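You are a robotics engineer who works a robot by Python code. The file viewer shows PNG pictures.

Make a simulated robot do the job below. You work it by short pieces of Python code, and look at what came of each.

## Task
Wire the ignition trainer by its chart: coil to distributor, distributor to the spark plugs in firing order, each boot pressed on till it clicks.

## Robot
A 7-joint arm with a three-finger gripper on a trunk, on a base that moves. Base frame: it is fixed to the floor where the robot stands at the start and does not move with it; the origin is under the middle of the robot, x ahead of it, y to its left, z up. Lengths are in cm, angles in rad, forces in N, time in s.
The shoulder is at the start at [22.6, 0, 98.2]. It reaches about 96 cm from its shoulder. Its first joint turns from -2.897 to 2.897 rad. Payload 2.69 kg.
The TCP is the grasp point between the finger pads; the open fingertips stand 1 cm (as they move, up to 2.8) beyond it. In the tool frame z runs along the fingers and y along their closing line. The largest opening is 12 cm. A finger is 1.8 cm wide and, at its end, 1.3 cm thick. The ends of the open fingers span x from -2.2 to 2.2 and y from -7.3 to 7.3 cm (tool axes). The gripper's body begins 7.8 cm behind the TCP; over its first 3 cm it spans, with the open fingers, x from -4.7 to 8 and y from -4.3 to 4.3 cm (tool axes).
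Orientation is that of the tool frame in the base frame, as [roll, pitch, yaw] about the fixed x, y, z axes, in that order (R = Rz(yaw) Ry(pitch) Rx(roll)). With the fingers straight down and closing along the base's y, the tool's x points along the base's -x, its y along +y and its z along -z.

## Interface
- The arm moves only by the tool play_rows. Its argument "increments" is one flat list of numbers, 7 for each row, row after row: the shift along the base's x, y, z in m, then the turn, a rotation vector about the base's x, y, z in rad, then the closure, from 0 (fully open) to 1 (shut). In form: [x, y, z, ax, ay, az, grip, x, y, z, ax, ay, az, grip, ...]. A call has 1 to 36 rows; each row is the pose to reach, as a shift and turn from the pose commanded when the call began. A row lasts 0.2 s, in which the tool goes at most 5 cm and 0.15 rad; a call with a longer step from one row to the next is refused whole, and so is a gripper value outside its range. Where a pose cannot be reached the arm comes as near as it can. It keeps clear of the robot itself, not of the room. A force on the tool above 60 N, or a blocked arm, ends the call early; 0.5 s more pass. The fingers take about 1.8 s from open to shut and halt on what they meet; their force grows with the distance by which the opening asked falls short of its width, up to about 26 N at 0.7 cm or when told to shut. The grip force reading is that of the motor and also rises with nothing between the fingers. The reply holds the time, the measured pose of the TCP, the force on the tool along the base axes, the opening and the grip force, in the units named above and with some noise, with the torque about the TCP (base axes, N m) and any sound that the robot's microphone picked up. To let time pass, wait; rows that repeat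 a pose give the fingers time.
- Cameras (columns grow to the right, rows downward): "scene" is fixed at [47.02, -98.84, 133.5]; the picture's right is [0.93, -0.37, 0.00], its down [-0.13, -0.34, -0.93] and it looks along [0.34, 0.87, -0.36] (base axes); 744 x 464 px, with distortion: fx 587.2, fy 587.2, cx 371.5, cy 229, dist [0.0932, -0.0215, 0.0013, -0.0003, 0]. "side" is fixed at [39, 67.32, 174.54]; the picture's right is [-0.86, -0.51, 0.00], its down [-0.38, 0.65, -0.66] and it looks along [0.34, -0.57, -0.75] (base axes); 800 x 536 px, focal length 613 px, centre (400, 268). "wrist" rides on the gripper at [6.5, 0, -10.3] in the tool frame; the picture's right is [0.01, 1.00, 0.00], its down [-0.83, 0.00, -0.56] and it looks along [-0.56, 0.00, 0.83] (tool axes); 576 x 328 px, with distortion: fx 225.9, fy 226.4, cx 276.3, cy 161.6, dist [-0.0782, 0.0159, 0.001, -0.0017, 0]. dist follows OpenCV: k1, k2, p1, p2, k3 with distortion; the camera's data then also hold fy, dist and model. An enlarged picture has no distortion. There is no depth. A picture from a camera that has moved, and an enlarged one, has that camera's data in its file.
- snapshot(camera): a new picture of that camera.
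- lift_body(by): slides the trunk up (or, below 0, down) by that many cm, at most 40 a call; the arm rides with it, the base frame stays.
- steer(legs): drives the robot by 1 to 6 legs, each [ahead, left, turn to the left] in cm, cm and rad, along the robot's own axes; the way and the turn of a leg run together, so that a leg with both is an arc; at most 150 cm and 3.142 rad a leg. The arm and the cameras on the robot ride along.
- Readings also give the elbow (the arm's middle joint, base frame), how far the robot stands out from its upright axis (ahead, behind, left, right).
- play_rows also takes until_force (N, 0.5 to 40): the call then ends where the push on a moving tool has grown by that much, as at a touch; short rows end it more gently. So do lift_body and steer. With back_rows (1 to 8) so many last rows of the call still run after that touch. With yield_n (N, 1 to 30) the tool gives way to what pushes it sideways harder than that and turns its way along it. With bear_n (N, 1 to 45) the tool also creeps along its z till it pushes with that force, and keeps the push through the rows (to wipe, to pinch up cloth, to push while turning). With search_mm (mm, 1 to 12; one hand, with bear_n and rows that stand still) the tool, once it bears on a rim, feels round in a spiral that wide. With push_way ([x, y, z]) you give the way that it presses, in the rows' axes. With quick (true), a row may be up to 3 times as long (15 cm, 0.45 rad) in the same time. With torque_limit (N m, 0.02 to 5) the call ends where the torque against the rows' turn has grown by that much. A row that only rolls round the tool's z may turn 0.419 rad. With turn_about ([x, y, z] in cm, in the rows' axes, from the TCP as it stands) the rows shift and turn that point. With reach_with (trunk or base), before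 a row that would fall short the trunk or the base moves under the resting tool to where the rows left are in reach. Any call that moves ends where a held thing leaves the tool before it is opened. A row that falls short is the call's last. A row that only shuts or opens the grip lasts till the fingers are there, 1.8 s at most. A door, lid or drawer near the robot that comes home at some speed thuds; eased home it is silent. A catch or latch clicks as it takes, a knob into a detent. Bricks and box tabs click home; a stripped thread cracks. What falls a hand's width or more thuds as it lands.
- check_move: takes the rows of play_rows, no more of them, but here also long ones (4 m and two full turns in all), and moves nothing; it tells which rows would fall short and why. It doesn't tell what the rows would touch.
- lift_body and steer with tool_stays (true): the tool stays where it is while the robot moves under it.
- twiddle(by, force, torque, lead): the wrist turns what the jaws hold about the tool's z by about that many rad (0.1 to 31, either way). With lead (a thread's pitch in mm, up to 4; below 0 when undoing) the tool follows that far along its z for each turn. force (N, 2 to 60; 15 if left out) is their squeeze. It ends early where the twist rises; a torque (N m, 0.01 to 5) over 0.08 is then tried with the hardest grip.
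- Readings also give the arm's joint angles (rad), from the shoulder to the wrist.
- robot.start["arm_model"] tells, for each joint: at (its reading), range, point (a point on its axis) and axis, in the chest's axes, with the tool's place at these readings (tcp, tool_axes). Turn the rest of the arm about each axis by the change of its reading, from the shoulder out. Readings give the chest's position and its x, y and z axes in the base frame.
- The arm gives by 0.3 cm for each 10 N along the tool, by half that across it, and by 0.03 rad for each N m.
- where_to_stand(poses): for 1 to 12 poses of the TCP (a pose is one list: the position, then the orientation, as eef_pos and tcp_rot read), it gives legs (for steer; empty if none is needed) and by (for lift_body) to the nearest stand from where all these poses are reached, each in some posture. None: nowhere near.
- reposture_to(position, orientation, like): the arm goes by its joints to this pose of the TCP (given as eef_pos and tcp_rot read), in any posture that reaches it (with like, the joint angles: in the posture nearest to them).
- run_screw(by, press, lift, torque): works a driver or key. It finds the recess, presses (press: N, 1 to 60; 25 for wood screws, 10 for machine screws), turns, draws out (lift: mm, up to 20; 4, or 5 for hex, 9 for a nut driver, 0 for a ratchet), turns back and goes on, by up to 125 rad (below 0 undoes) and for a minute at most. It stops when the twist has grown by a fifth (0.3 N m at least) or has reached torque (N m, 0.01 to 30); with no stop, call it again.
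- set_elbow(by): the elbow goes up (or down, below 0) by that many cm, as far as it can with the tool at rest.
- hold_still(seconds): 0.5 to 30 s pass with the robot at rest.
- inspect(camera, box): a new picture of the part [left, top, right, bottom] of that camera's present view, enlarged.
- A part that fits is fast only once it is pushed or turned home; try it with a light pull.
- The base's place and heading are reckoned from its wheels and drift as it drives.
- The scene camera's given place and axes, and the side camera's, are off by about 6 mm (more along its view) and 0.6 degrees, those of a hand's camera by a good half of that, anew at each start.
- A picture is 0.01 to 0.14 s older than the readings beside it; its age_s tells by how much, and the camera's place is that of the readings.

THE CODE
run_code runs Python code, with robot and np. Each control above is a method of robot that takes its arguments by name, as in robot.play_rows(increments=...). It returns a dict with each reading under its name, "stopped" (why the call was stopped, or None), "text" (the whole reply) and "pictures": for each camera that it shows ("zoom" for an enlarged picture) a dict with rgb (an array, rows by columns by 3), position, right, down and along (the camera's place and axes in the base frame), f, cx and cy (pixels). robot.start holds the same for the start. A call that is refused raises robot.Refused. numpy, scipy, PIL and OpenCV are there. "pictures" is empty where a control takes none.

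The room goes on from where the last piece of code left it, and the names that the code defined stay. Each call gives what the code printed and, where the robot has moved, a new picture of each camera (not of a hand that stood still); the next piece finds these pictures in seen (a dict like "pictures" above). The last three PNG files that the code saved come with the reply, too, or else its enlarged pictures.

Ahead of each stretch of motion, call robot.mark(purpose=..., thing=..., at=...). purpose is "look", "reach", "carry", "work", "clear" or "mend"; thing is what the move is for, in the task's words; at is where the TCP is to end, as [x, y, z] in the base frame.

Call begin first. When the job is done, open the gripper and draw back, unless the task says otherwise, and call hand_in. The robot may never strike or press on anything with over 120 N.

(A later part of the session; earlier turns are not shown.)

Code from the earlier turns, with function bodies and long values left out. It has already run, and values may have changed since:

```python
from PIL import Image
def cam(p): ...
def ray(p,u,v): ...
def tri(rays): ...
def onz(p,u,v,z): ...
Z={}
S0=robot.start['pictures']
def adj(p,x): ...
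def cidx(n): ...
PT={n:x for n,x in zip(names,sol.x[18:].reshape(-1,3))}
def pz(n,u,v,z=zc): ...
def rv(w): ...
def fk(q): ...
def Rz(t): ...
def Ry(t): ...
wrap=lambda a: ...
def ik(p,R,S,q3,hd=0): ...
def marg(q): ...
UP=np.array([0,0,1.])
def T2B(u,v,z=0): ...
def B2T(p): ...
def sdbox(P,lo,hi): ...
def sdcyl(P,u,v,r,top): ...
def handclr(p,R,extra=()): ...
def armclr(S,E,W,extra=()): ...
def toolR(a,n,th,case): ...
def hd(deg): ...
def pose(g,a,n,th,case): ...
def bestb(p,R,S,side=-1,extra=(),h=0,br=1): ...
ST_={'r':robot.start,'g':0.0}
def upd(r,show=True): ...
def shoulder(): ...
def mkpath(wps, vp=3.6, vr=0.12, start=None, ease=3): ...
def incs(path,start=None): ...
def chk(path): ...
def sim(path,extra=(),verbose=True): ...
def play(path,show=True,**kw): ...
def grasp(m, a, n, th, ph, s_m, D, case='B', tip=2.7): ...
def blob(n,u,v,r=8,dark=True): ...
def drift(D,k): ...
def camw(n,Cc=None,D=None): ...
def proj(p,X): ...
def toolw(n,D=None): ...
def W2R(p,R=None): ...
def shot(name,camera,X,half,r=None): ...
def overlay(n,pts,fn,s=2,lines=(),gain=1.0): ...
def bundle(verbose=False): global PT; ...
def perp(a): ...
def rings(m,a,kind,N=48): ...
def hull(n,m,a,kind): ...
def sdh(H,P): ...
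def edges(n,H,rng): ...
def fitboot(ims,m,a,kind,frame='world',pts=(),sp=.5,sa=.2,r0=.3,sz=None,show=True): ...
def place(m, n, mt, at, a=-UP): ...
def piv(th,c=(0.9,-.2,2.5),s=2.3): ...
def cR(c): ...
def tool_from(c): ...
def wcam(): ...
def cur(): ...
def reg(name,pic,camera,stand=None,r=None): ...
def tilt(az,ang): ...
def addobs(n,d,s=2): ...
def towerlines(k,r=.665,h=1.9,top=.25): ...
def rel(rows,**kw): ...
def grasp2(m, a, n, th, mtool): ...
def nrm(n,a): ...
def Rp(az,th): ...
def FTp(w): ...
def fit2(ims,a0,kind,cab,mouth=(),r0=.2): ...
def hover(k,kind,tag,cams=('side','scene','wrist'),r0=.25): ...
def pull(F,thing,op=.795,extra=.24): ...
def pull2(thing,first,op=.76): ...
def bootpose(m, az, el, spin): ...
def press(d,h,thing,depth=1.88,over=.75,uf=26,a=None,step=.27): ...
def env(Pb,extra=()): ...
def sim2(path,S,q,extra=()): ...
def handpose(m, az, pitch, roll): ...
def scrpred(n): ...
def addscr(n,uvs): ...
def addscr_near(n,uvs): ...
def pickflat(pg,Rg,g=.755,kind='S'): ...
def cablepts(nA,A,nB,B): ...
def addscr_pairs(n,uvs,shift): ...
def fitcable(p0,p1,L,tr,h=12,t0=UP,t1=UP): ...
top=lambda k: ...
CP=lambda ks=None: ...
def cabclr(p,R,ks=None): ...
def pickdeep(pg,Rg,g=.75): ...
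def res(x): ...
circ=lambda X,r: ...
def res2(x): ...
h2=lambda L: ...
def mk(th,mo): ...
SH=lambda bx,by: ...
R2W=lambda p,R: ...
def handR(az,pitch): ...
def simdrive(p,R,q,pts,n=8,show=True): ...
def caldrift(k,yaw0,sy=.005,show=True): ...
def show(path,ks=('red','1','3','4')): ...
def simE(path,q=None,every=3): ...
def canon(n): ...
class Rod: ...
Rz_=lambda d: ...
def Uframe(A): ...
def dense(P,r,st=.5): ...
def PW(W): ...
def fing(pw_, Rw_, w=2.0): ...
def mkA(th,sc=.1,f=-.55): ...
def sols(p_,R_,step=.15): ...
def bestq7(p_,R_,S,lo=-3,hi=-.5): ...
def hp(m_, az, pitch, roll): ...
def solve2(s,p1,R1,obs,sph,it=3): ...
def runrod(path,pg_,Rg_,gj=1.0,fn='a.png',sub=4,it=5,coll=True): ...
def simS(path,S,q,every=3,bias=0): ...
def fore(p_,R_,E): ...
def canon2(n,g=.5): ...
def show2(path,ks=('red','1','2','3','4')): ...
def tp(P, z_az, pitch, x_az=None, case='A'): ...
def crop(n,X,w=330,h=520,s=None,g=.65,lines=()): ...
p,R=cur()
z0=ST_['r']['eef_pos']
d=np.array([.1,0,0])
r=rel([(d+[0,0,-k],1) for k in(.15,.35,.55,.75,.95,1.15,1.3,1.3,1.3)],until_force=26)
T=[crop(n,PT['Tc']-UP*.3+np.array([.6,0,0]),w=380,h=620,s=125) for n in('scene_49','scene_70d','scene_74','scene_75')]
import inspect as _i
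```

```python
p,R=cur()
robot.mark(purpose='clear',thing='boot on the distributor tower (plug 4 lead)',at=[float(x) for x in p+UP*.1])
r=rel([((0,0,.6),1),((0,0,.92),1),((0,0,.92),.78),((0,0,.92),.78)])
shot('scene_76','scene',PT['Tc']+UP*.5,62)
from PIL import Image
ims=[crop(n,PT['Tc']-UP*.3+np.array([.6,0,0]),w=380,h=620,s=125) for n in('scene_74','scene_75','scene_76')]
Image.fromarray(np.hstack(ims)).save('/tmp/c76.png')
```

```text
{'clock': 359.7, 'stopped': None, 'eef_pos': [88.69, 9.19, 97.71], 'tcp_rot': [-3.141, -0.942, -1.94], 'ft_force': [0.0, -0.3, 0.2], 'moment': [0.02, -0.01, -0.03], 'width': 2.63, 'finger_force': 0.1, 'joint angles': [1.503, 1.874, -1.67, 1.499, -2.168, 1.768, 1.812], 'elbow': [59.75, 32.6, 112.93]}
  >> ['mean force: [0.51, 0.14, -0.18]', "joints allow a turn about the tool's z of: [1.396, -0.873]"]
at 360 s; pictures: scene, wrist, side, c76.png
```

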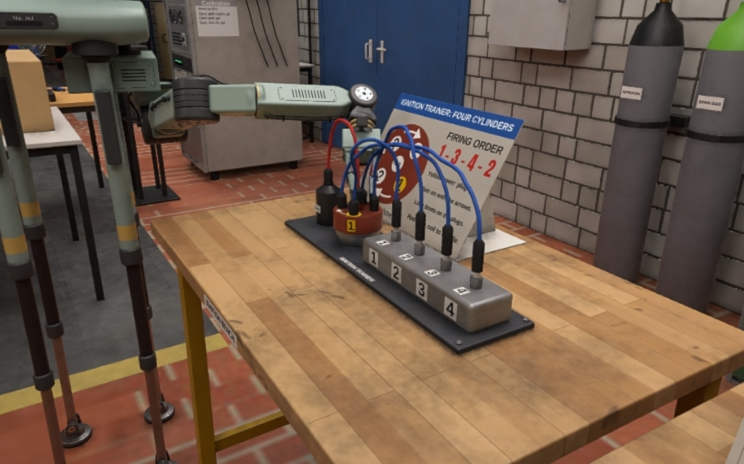

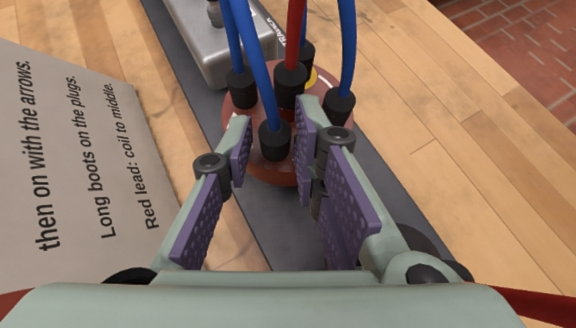

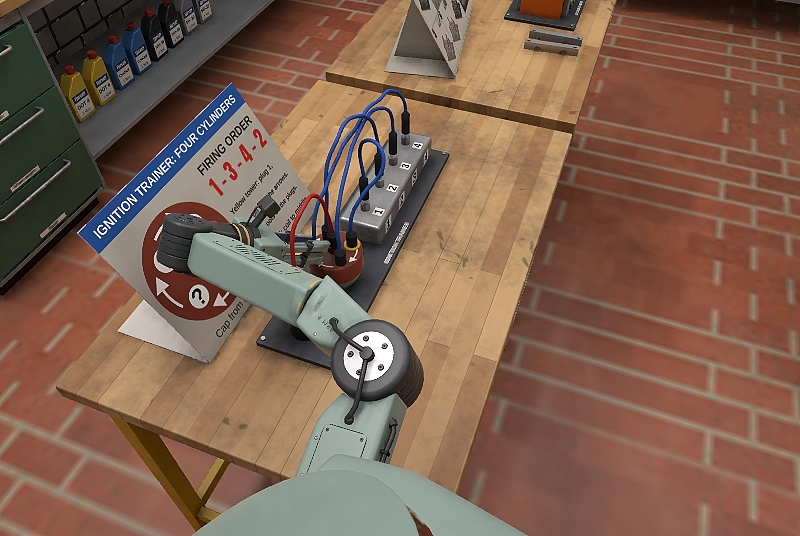

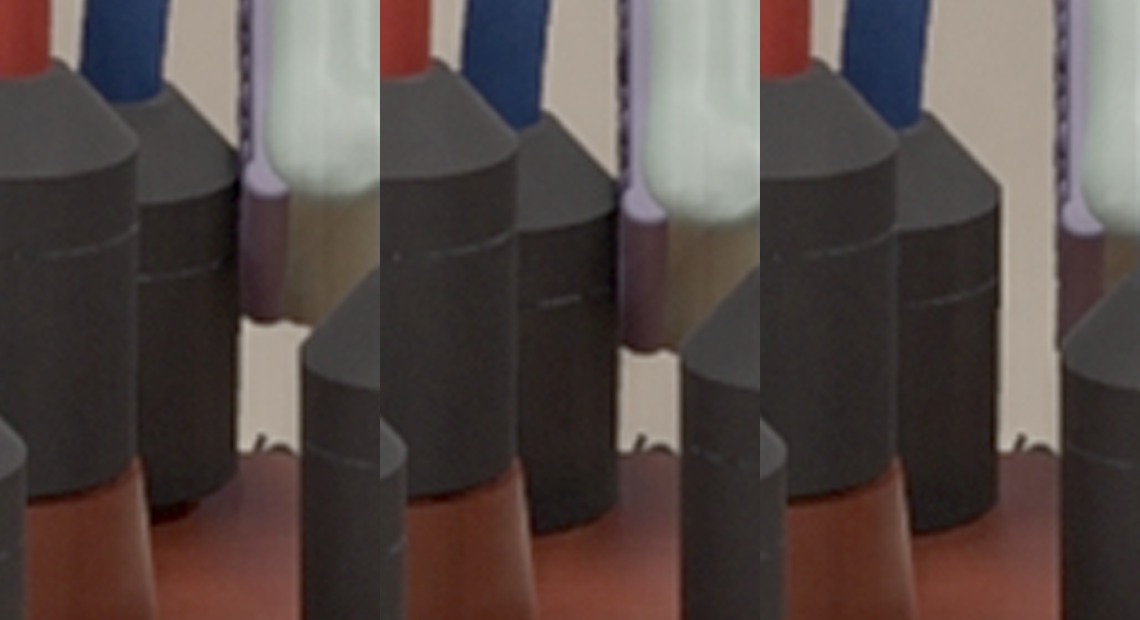

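```python
p,R=cur();g=.78
wps=[(p-R[:,2]*4.5+UP*.5,R,g),(*tp((6.2,10,106.5),-113,39,None,'B'),g),(*tp((4.5,17.5,108.5),-100,50,None,'B'),.62),(*tp((1,27,107),-85,66,None,'B'),.25),(*tp((-2,33,108),-80,70,None,'B'),0.0)]
path=mkpath(wps)
print(len(path));show2(path);print(chk(path))
for w in wps:print(np.round(w[0],1))
print([round(x[2],2) for x in path])
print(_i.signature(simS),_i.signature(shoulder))
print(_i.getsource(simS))
```

```text
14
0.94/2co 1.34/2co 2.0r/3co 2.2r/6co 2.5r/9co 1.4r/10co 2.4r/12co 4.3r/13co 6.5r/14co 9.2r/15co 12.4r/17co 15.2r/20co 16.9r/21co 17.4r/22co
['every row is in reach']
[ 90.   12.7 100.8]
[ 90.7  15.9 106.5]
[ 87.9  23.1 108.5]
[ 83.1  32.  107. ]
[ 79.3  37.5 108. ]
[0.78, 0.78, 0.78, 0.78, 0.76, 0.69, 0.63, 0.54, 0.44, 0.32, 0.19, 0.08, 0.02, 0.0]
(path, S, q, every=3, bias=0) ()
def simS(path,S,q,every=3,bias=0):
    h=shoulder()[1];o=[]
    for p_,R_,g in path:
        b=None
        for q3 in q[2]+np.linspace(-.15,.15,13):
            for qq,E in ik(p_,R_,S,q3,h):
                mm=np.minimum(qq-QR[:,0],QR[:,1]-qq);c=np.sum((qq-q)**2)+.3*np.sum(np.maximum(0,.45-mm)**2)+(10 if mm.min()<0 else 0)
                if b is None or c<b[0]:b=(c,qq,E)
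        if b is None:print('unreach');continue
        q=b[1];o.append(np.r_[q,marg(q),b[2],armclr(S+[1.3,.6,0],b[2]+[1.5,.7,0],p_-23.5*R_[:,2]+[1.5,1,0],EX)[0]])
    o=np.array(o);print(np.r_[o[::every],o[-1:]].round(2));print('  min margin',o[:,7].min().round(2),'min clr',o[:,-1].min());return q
at 360 s; pictures: scene, wrist, side
```

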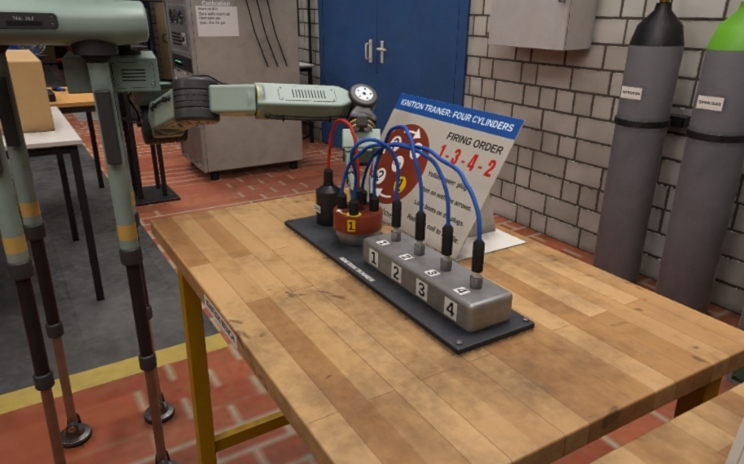

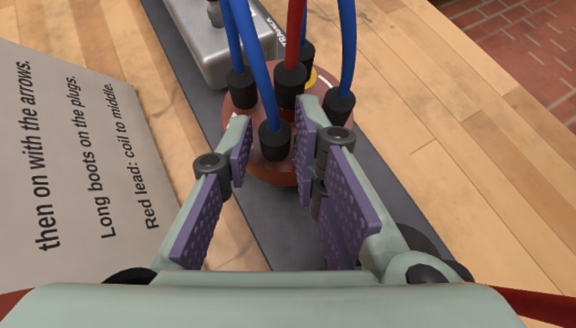

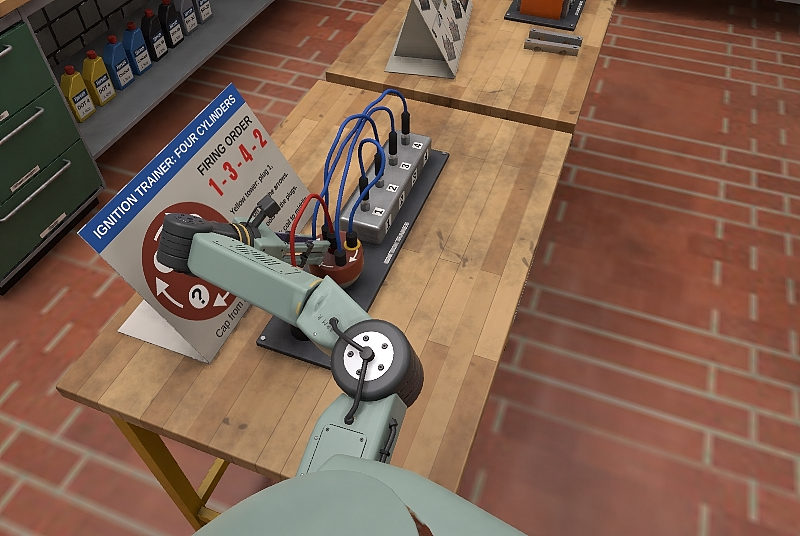

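```python
wps=[(p-R[:,2]*4.5+UP*.5,R,g),(*tp((6.2,10,106.5),-113,39,None,'B'),g),(*tp((4.5,17.5,108.5),-100,50,None,'B'),g),(*tp((1,27,106.5),-85,66,None,'B'),.4),(*tp((-1.5,32,107),-80,70,None,'B'),0.0)]
path=mkpath(wps)
path=path+[path[-1]]*2
print(len(path));show2(path);print(chk(path))
print(shoulder())
q=np.array(ST_['r']['joint angles'])
S=shoulder()[0]
simS(path,S,q,every=2)
print([round(x[2],2) for x in path])
```

```text
16
0.94/2co 1.24/2co 2.1r/3co 2.1r/6co 2.6r/8co 1.5r/10co 2.1r/12co 3.9r/13co 5.9r/14co 8.4r/15co 11.4r/16co 14.1r/18co 15.7r/20co 16.2r/20co 16.2r/20co 16.2r/20co
['every row is in reach']
(array([ 55.213,  67.109, 102.63 ]), np.float64(-0.03610958505646355))
[[  1.5    1.88  -1.67   1.5   -2.16   1.78   1.82   0.23  60.    32.89 113.31   7.3 ]
 [  1.47   1.95  -1.64   1.53  -2.09   1.83   1.84   0.17  60.84  33.81 115.58   7.3 ]
 [  1.52   2.01  -1.5    1.6   -2.     1.84   1.73   0.16  59.02  34.66 118.14  11.8 ]
 [  1.67   2.01  -1.3    1.78  -1.83   1.85   1.64   0.16  54.18  34.71 118.67  18.6 ]
 [  1.78   1.98  -1.17   1.9   -1.63   1.82   1.56   0.18  50.32  34.83 118.19  21.2 ]
 [  1.89   1.95  -1.07   2.02  -1.42   1.8    1.5    0.21  46.55  35.36 117.63  21.2 ]
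 [  1.98   1.98  -0.99   2.11  -1.28   1.78   1.47   0.19  43.83  36.76 118.67  22.  ]
 [  1.97   1.95  -0.97   2.12  -1.28   1.82   1.48   0.19  44.03  36.18 117.68  21.5 ]
 [  1.97   1.95  -0.97   2.12  -1.28   1.82   1.48   0.19  44.03  36.18 117.68  21.5 ]]
  min margin 0.15 min clr 7.1
[0.78, 0.78, 0.78, 0.78, 0.78, 0.78, 0.78, 0.72, 0.62, 0.51, 0.37, 0.16, 0.04, 0.0, 0.0, 0.0]
at 360 s; pictures: scene, wrist, side
```

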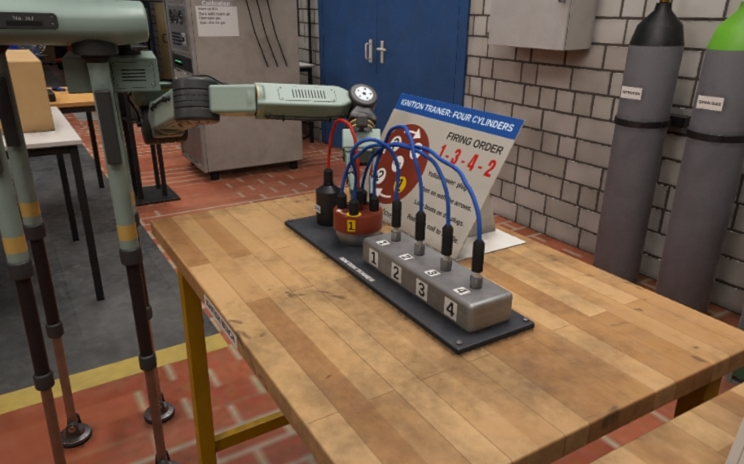

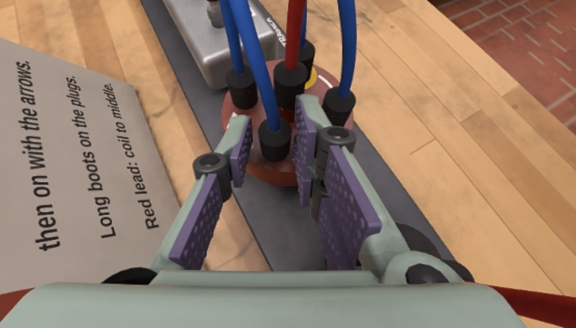

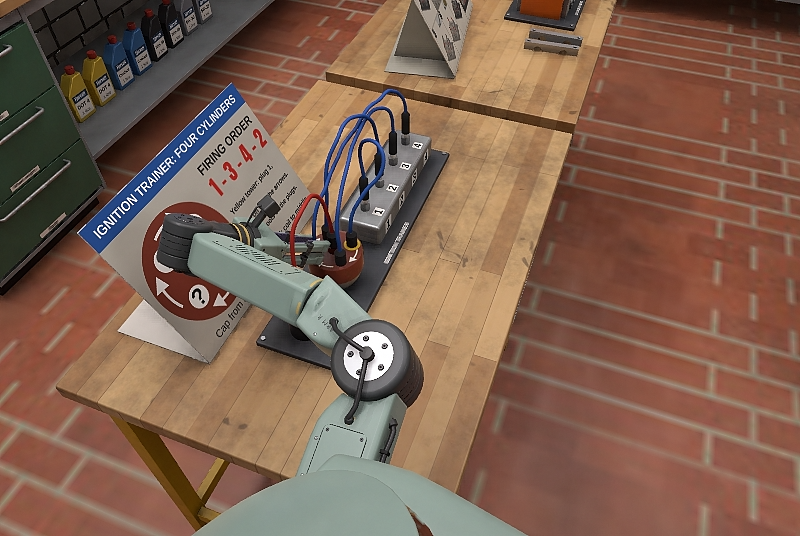

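```python
robot.mark(purpose='clear',thing='ignition trainer',at=[float(x) for x in path[-1][0]])
r=play(path)
shot('scene_80','scene',PT['Tm']+UP*5+np.array([1.5,-10,0]),125)
shot('side_80','side',PT['Tm']+UP*5+np.array([1.5,-8,0]),185)
shot('scene_81','scene',PT['Tc']+UP*.5,62)
```

```text
{'clock': 363.0, 'stopped': None, 'eef_pos': [79.78, 36.47, 106.97], 'tcp_rot': [-3.138, -0.35, -1.247], 'ft_force': [0.8, 0.3, 0.3], 'moment': [-0.02, -0.02, 0.03], 'width': 11.94, 'finger_force': 0.1, 'joint angles': [1.95, 1.909, -0.949, 2.119, -1.299, 1.855, 1.482], 'elbow': [44.29, 35.58, 116.65]}
  >> ['mean force: [-0.26, 0.51, -0.13]', "joints allow a turn about the tool's z of: [0.175, -4.538]"]
at 363 s; pictures: scene, wrist, side, 1067_zoom.png, 1070_zoom.png, 1073_zoom.png
```

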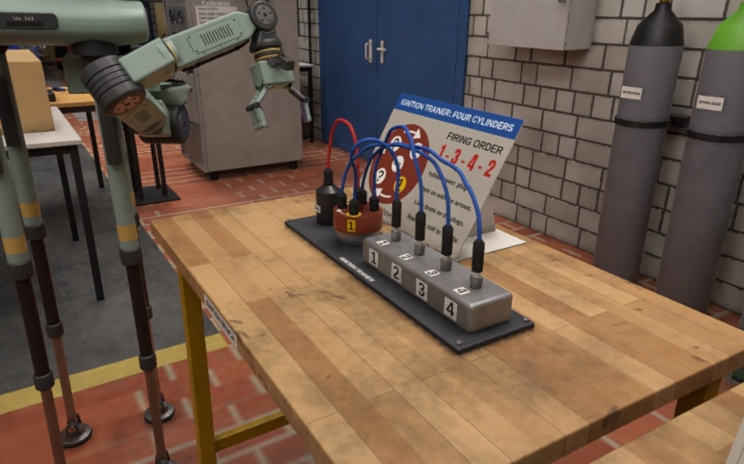

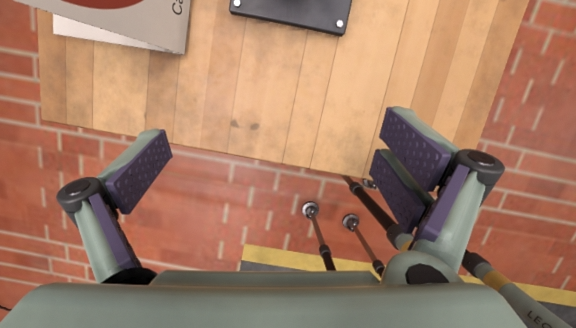

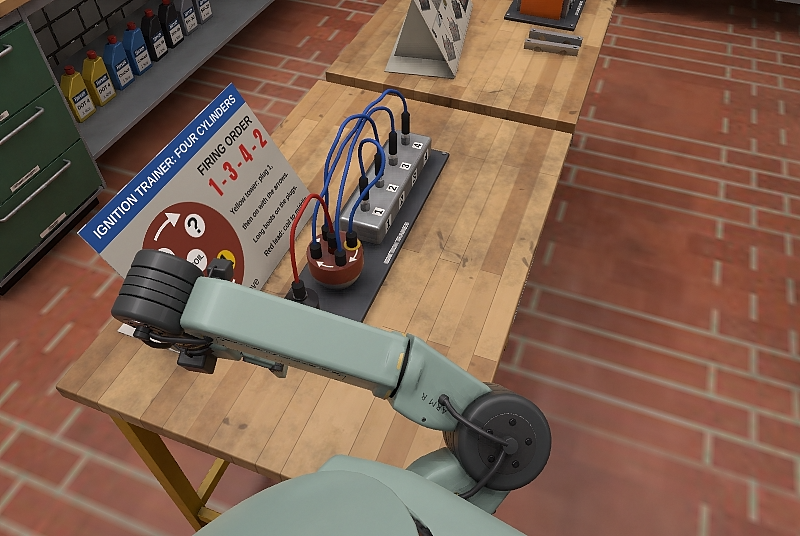

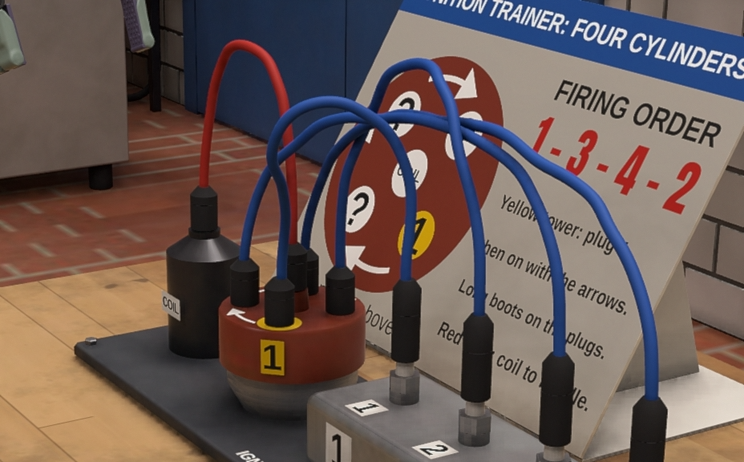

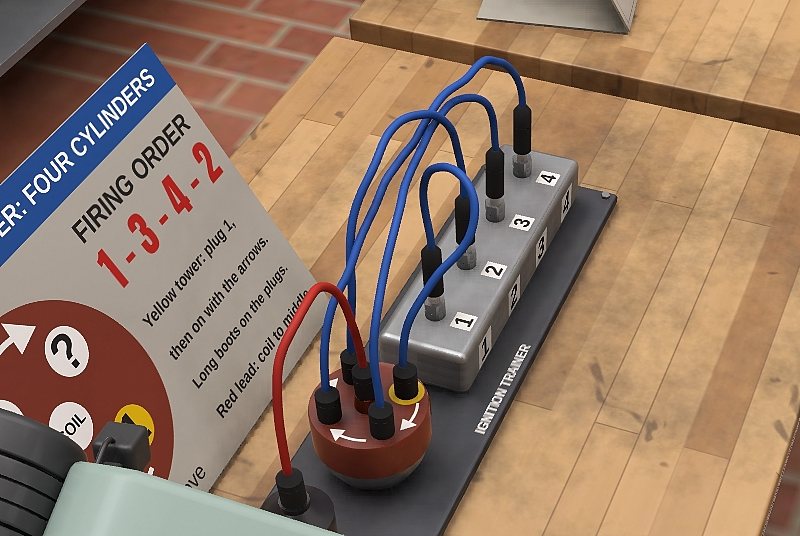

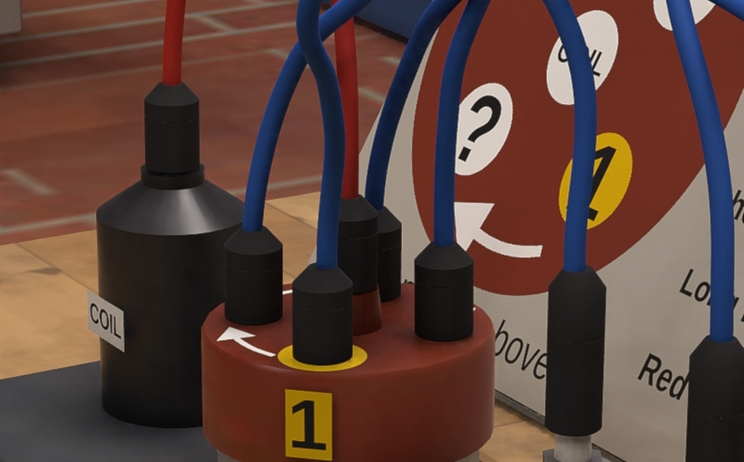

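```python
a=S0['scene']['rgb'] if 'rgb' in S0['scene'] else None
b=robot.snapshot(camera='scene')['pictures']['scene']['rgb']
d=np.abs(a.astype(int)-b.astype(int)).max(2).clip(0,85)*3
Image.fromarray(np.vstack([np.hstack([a,b]),np.hstack([np.stack([d]*3,2).astype(np.uint8),((a.astype(int)+b)//2).astype(np.uint8)])])).save('/tmp/diff.png')
shot('scene_82','scene',(PT['P2']+PT['P3'])/2,70)
Image.fromarray(Z['scene_82']['rgb']).save('/tmp/plugs.png')
ims=[crop(n,PT['Tc']-UP*.3+np.array([.6,0,0]),w=380,h=620,s=125) for n in('scene_74','scene_75','scene_81')]
Image.fromarray(np.hstack(ims)).save('/tmp/c81.png')
```

```text
at 363 s; pictures: diff.png, plugs.png, c81.png
```

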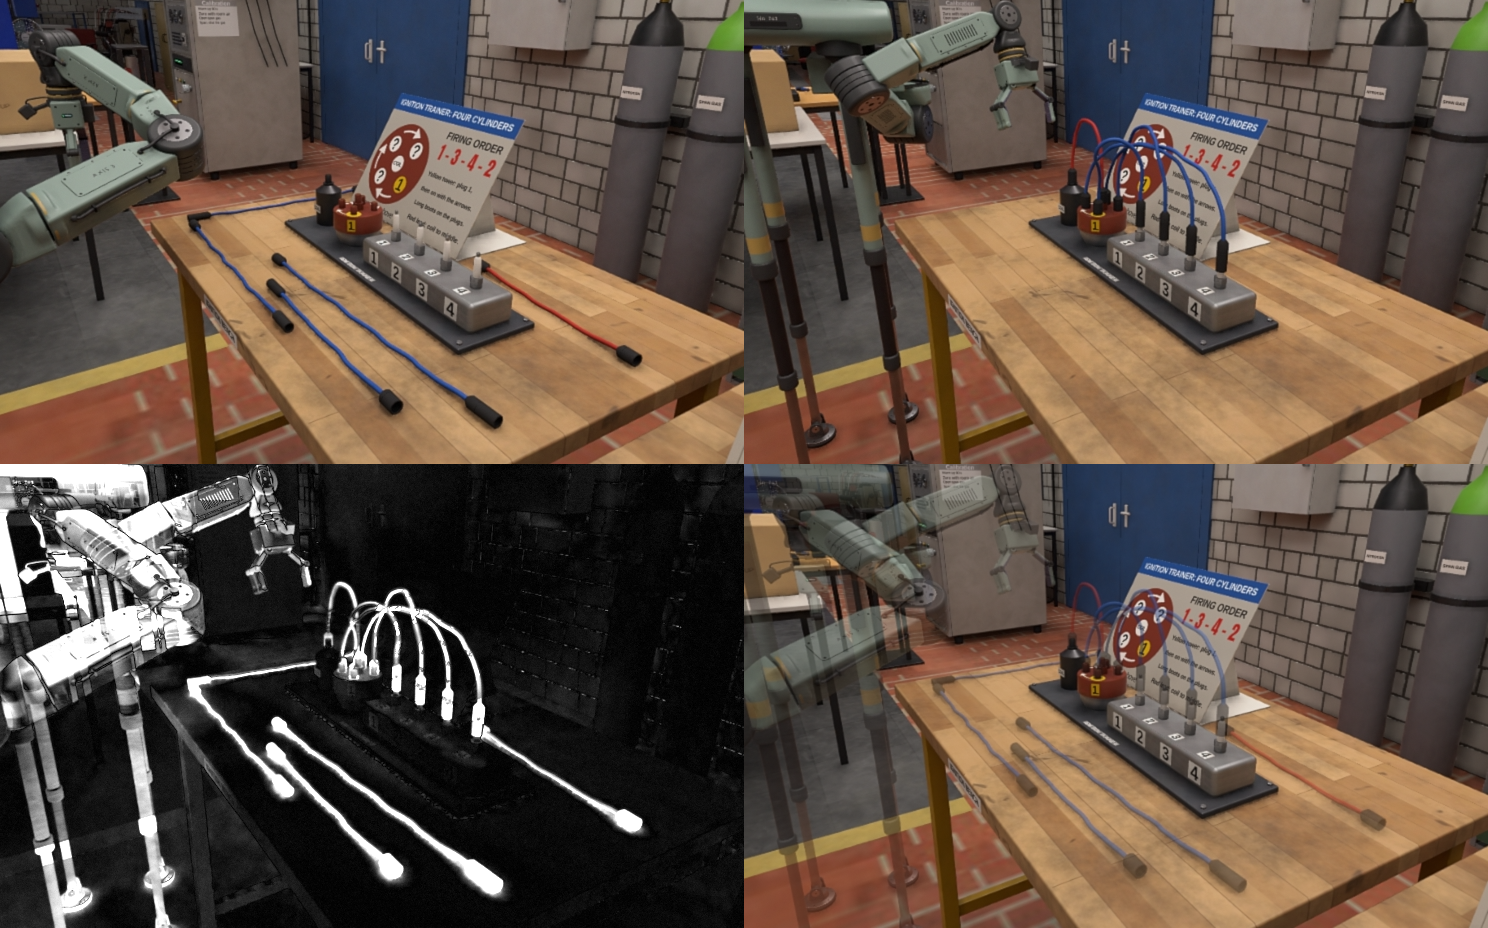

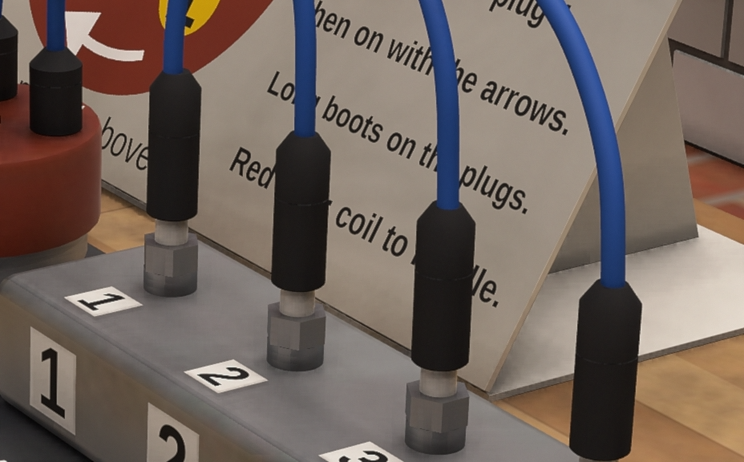

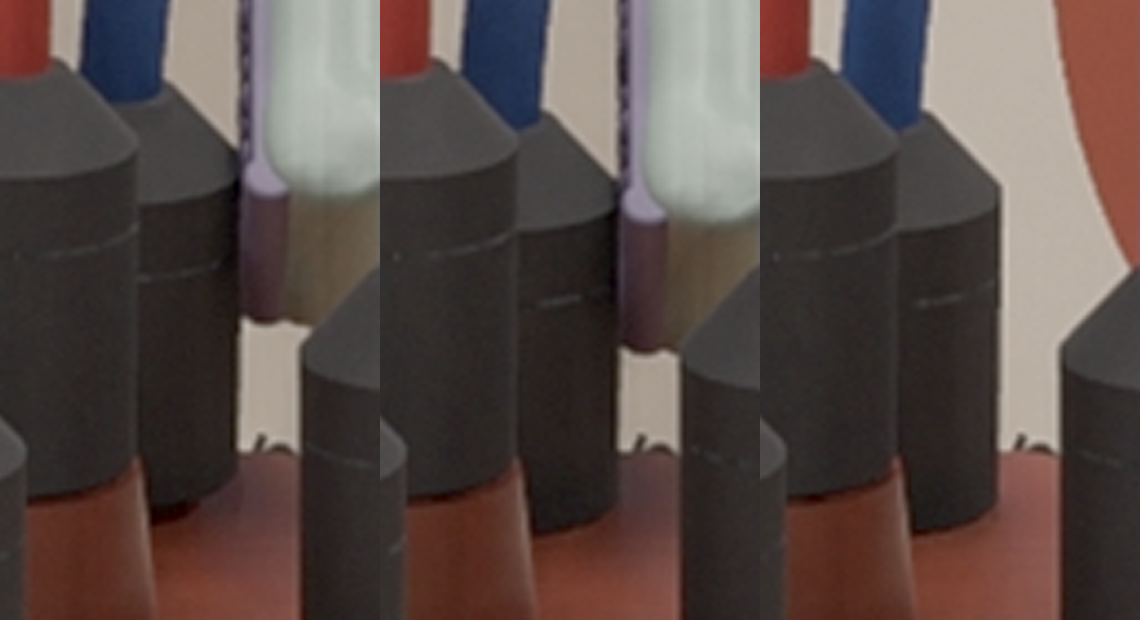

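Request:
hand_in()

```text
Handed in.
```

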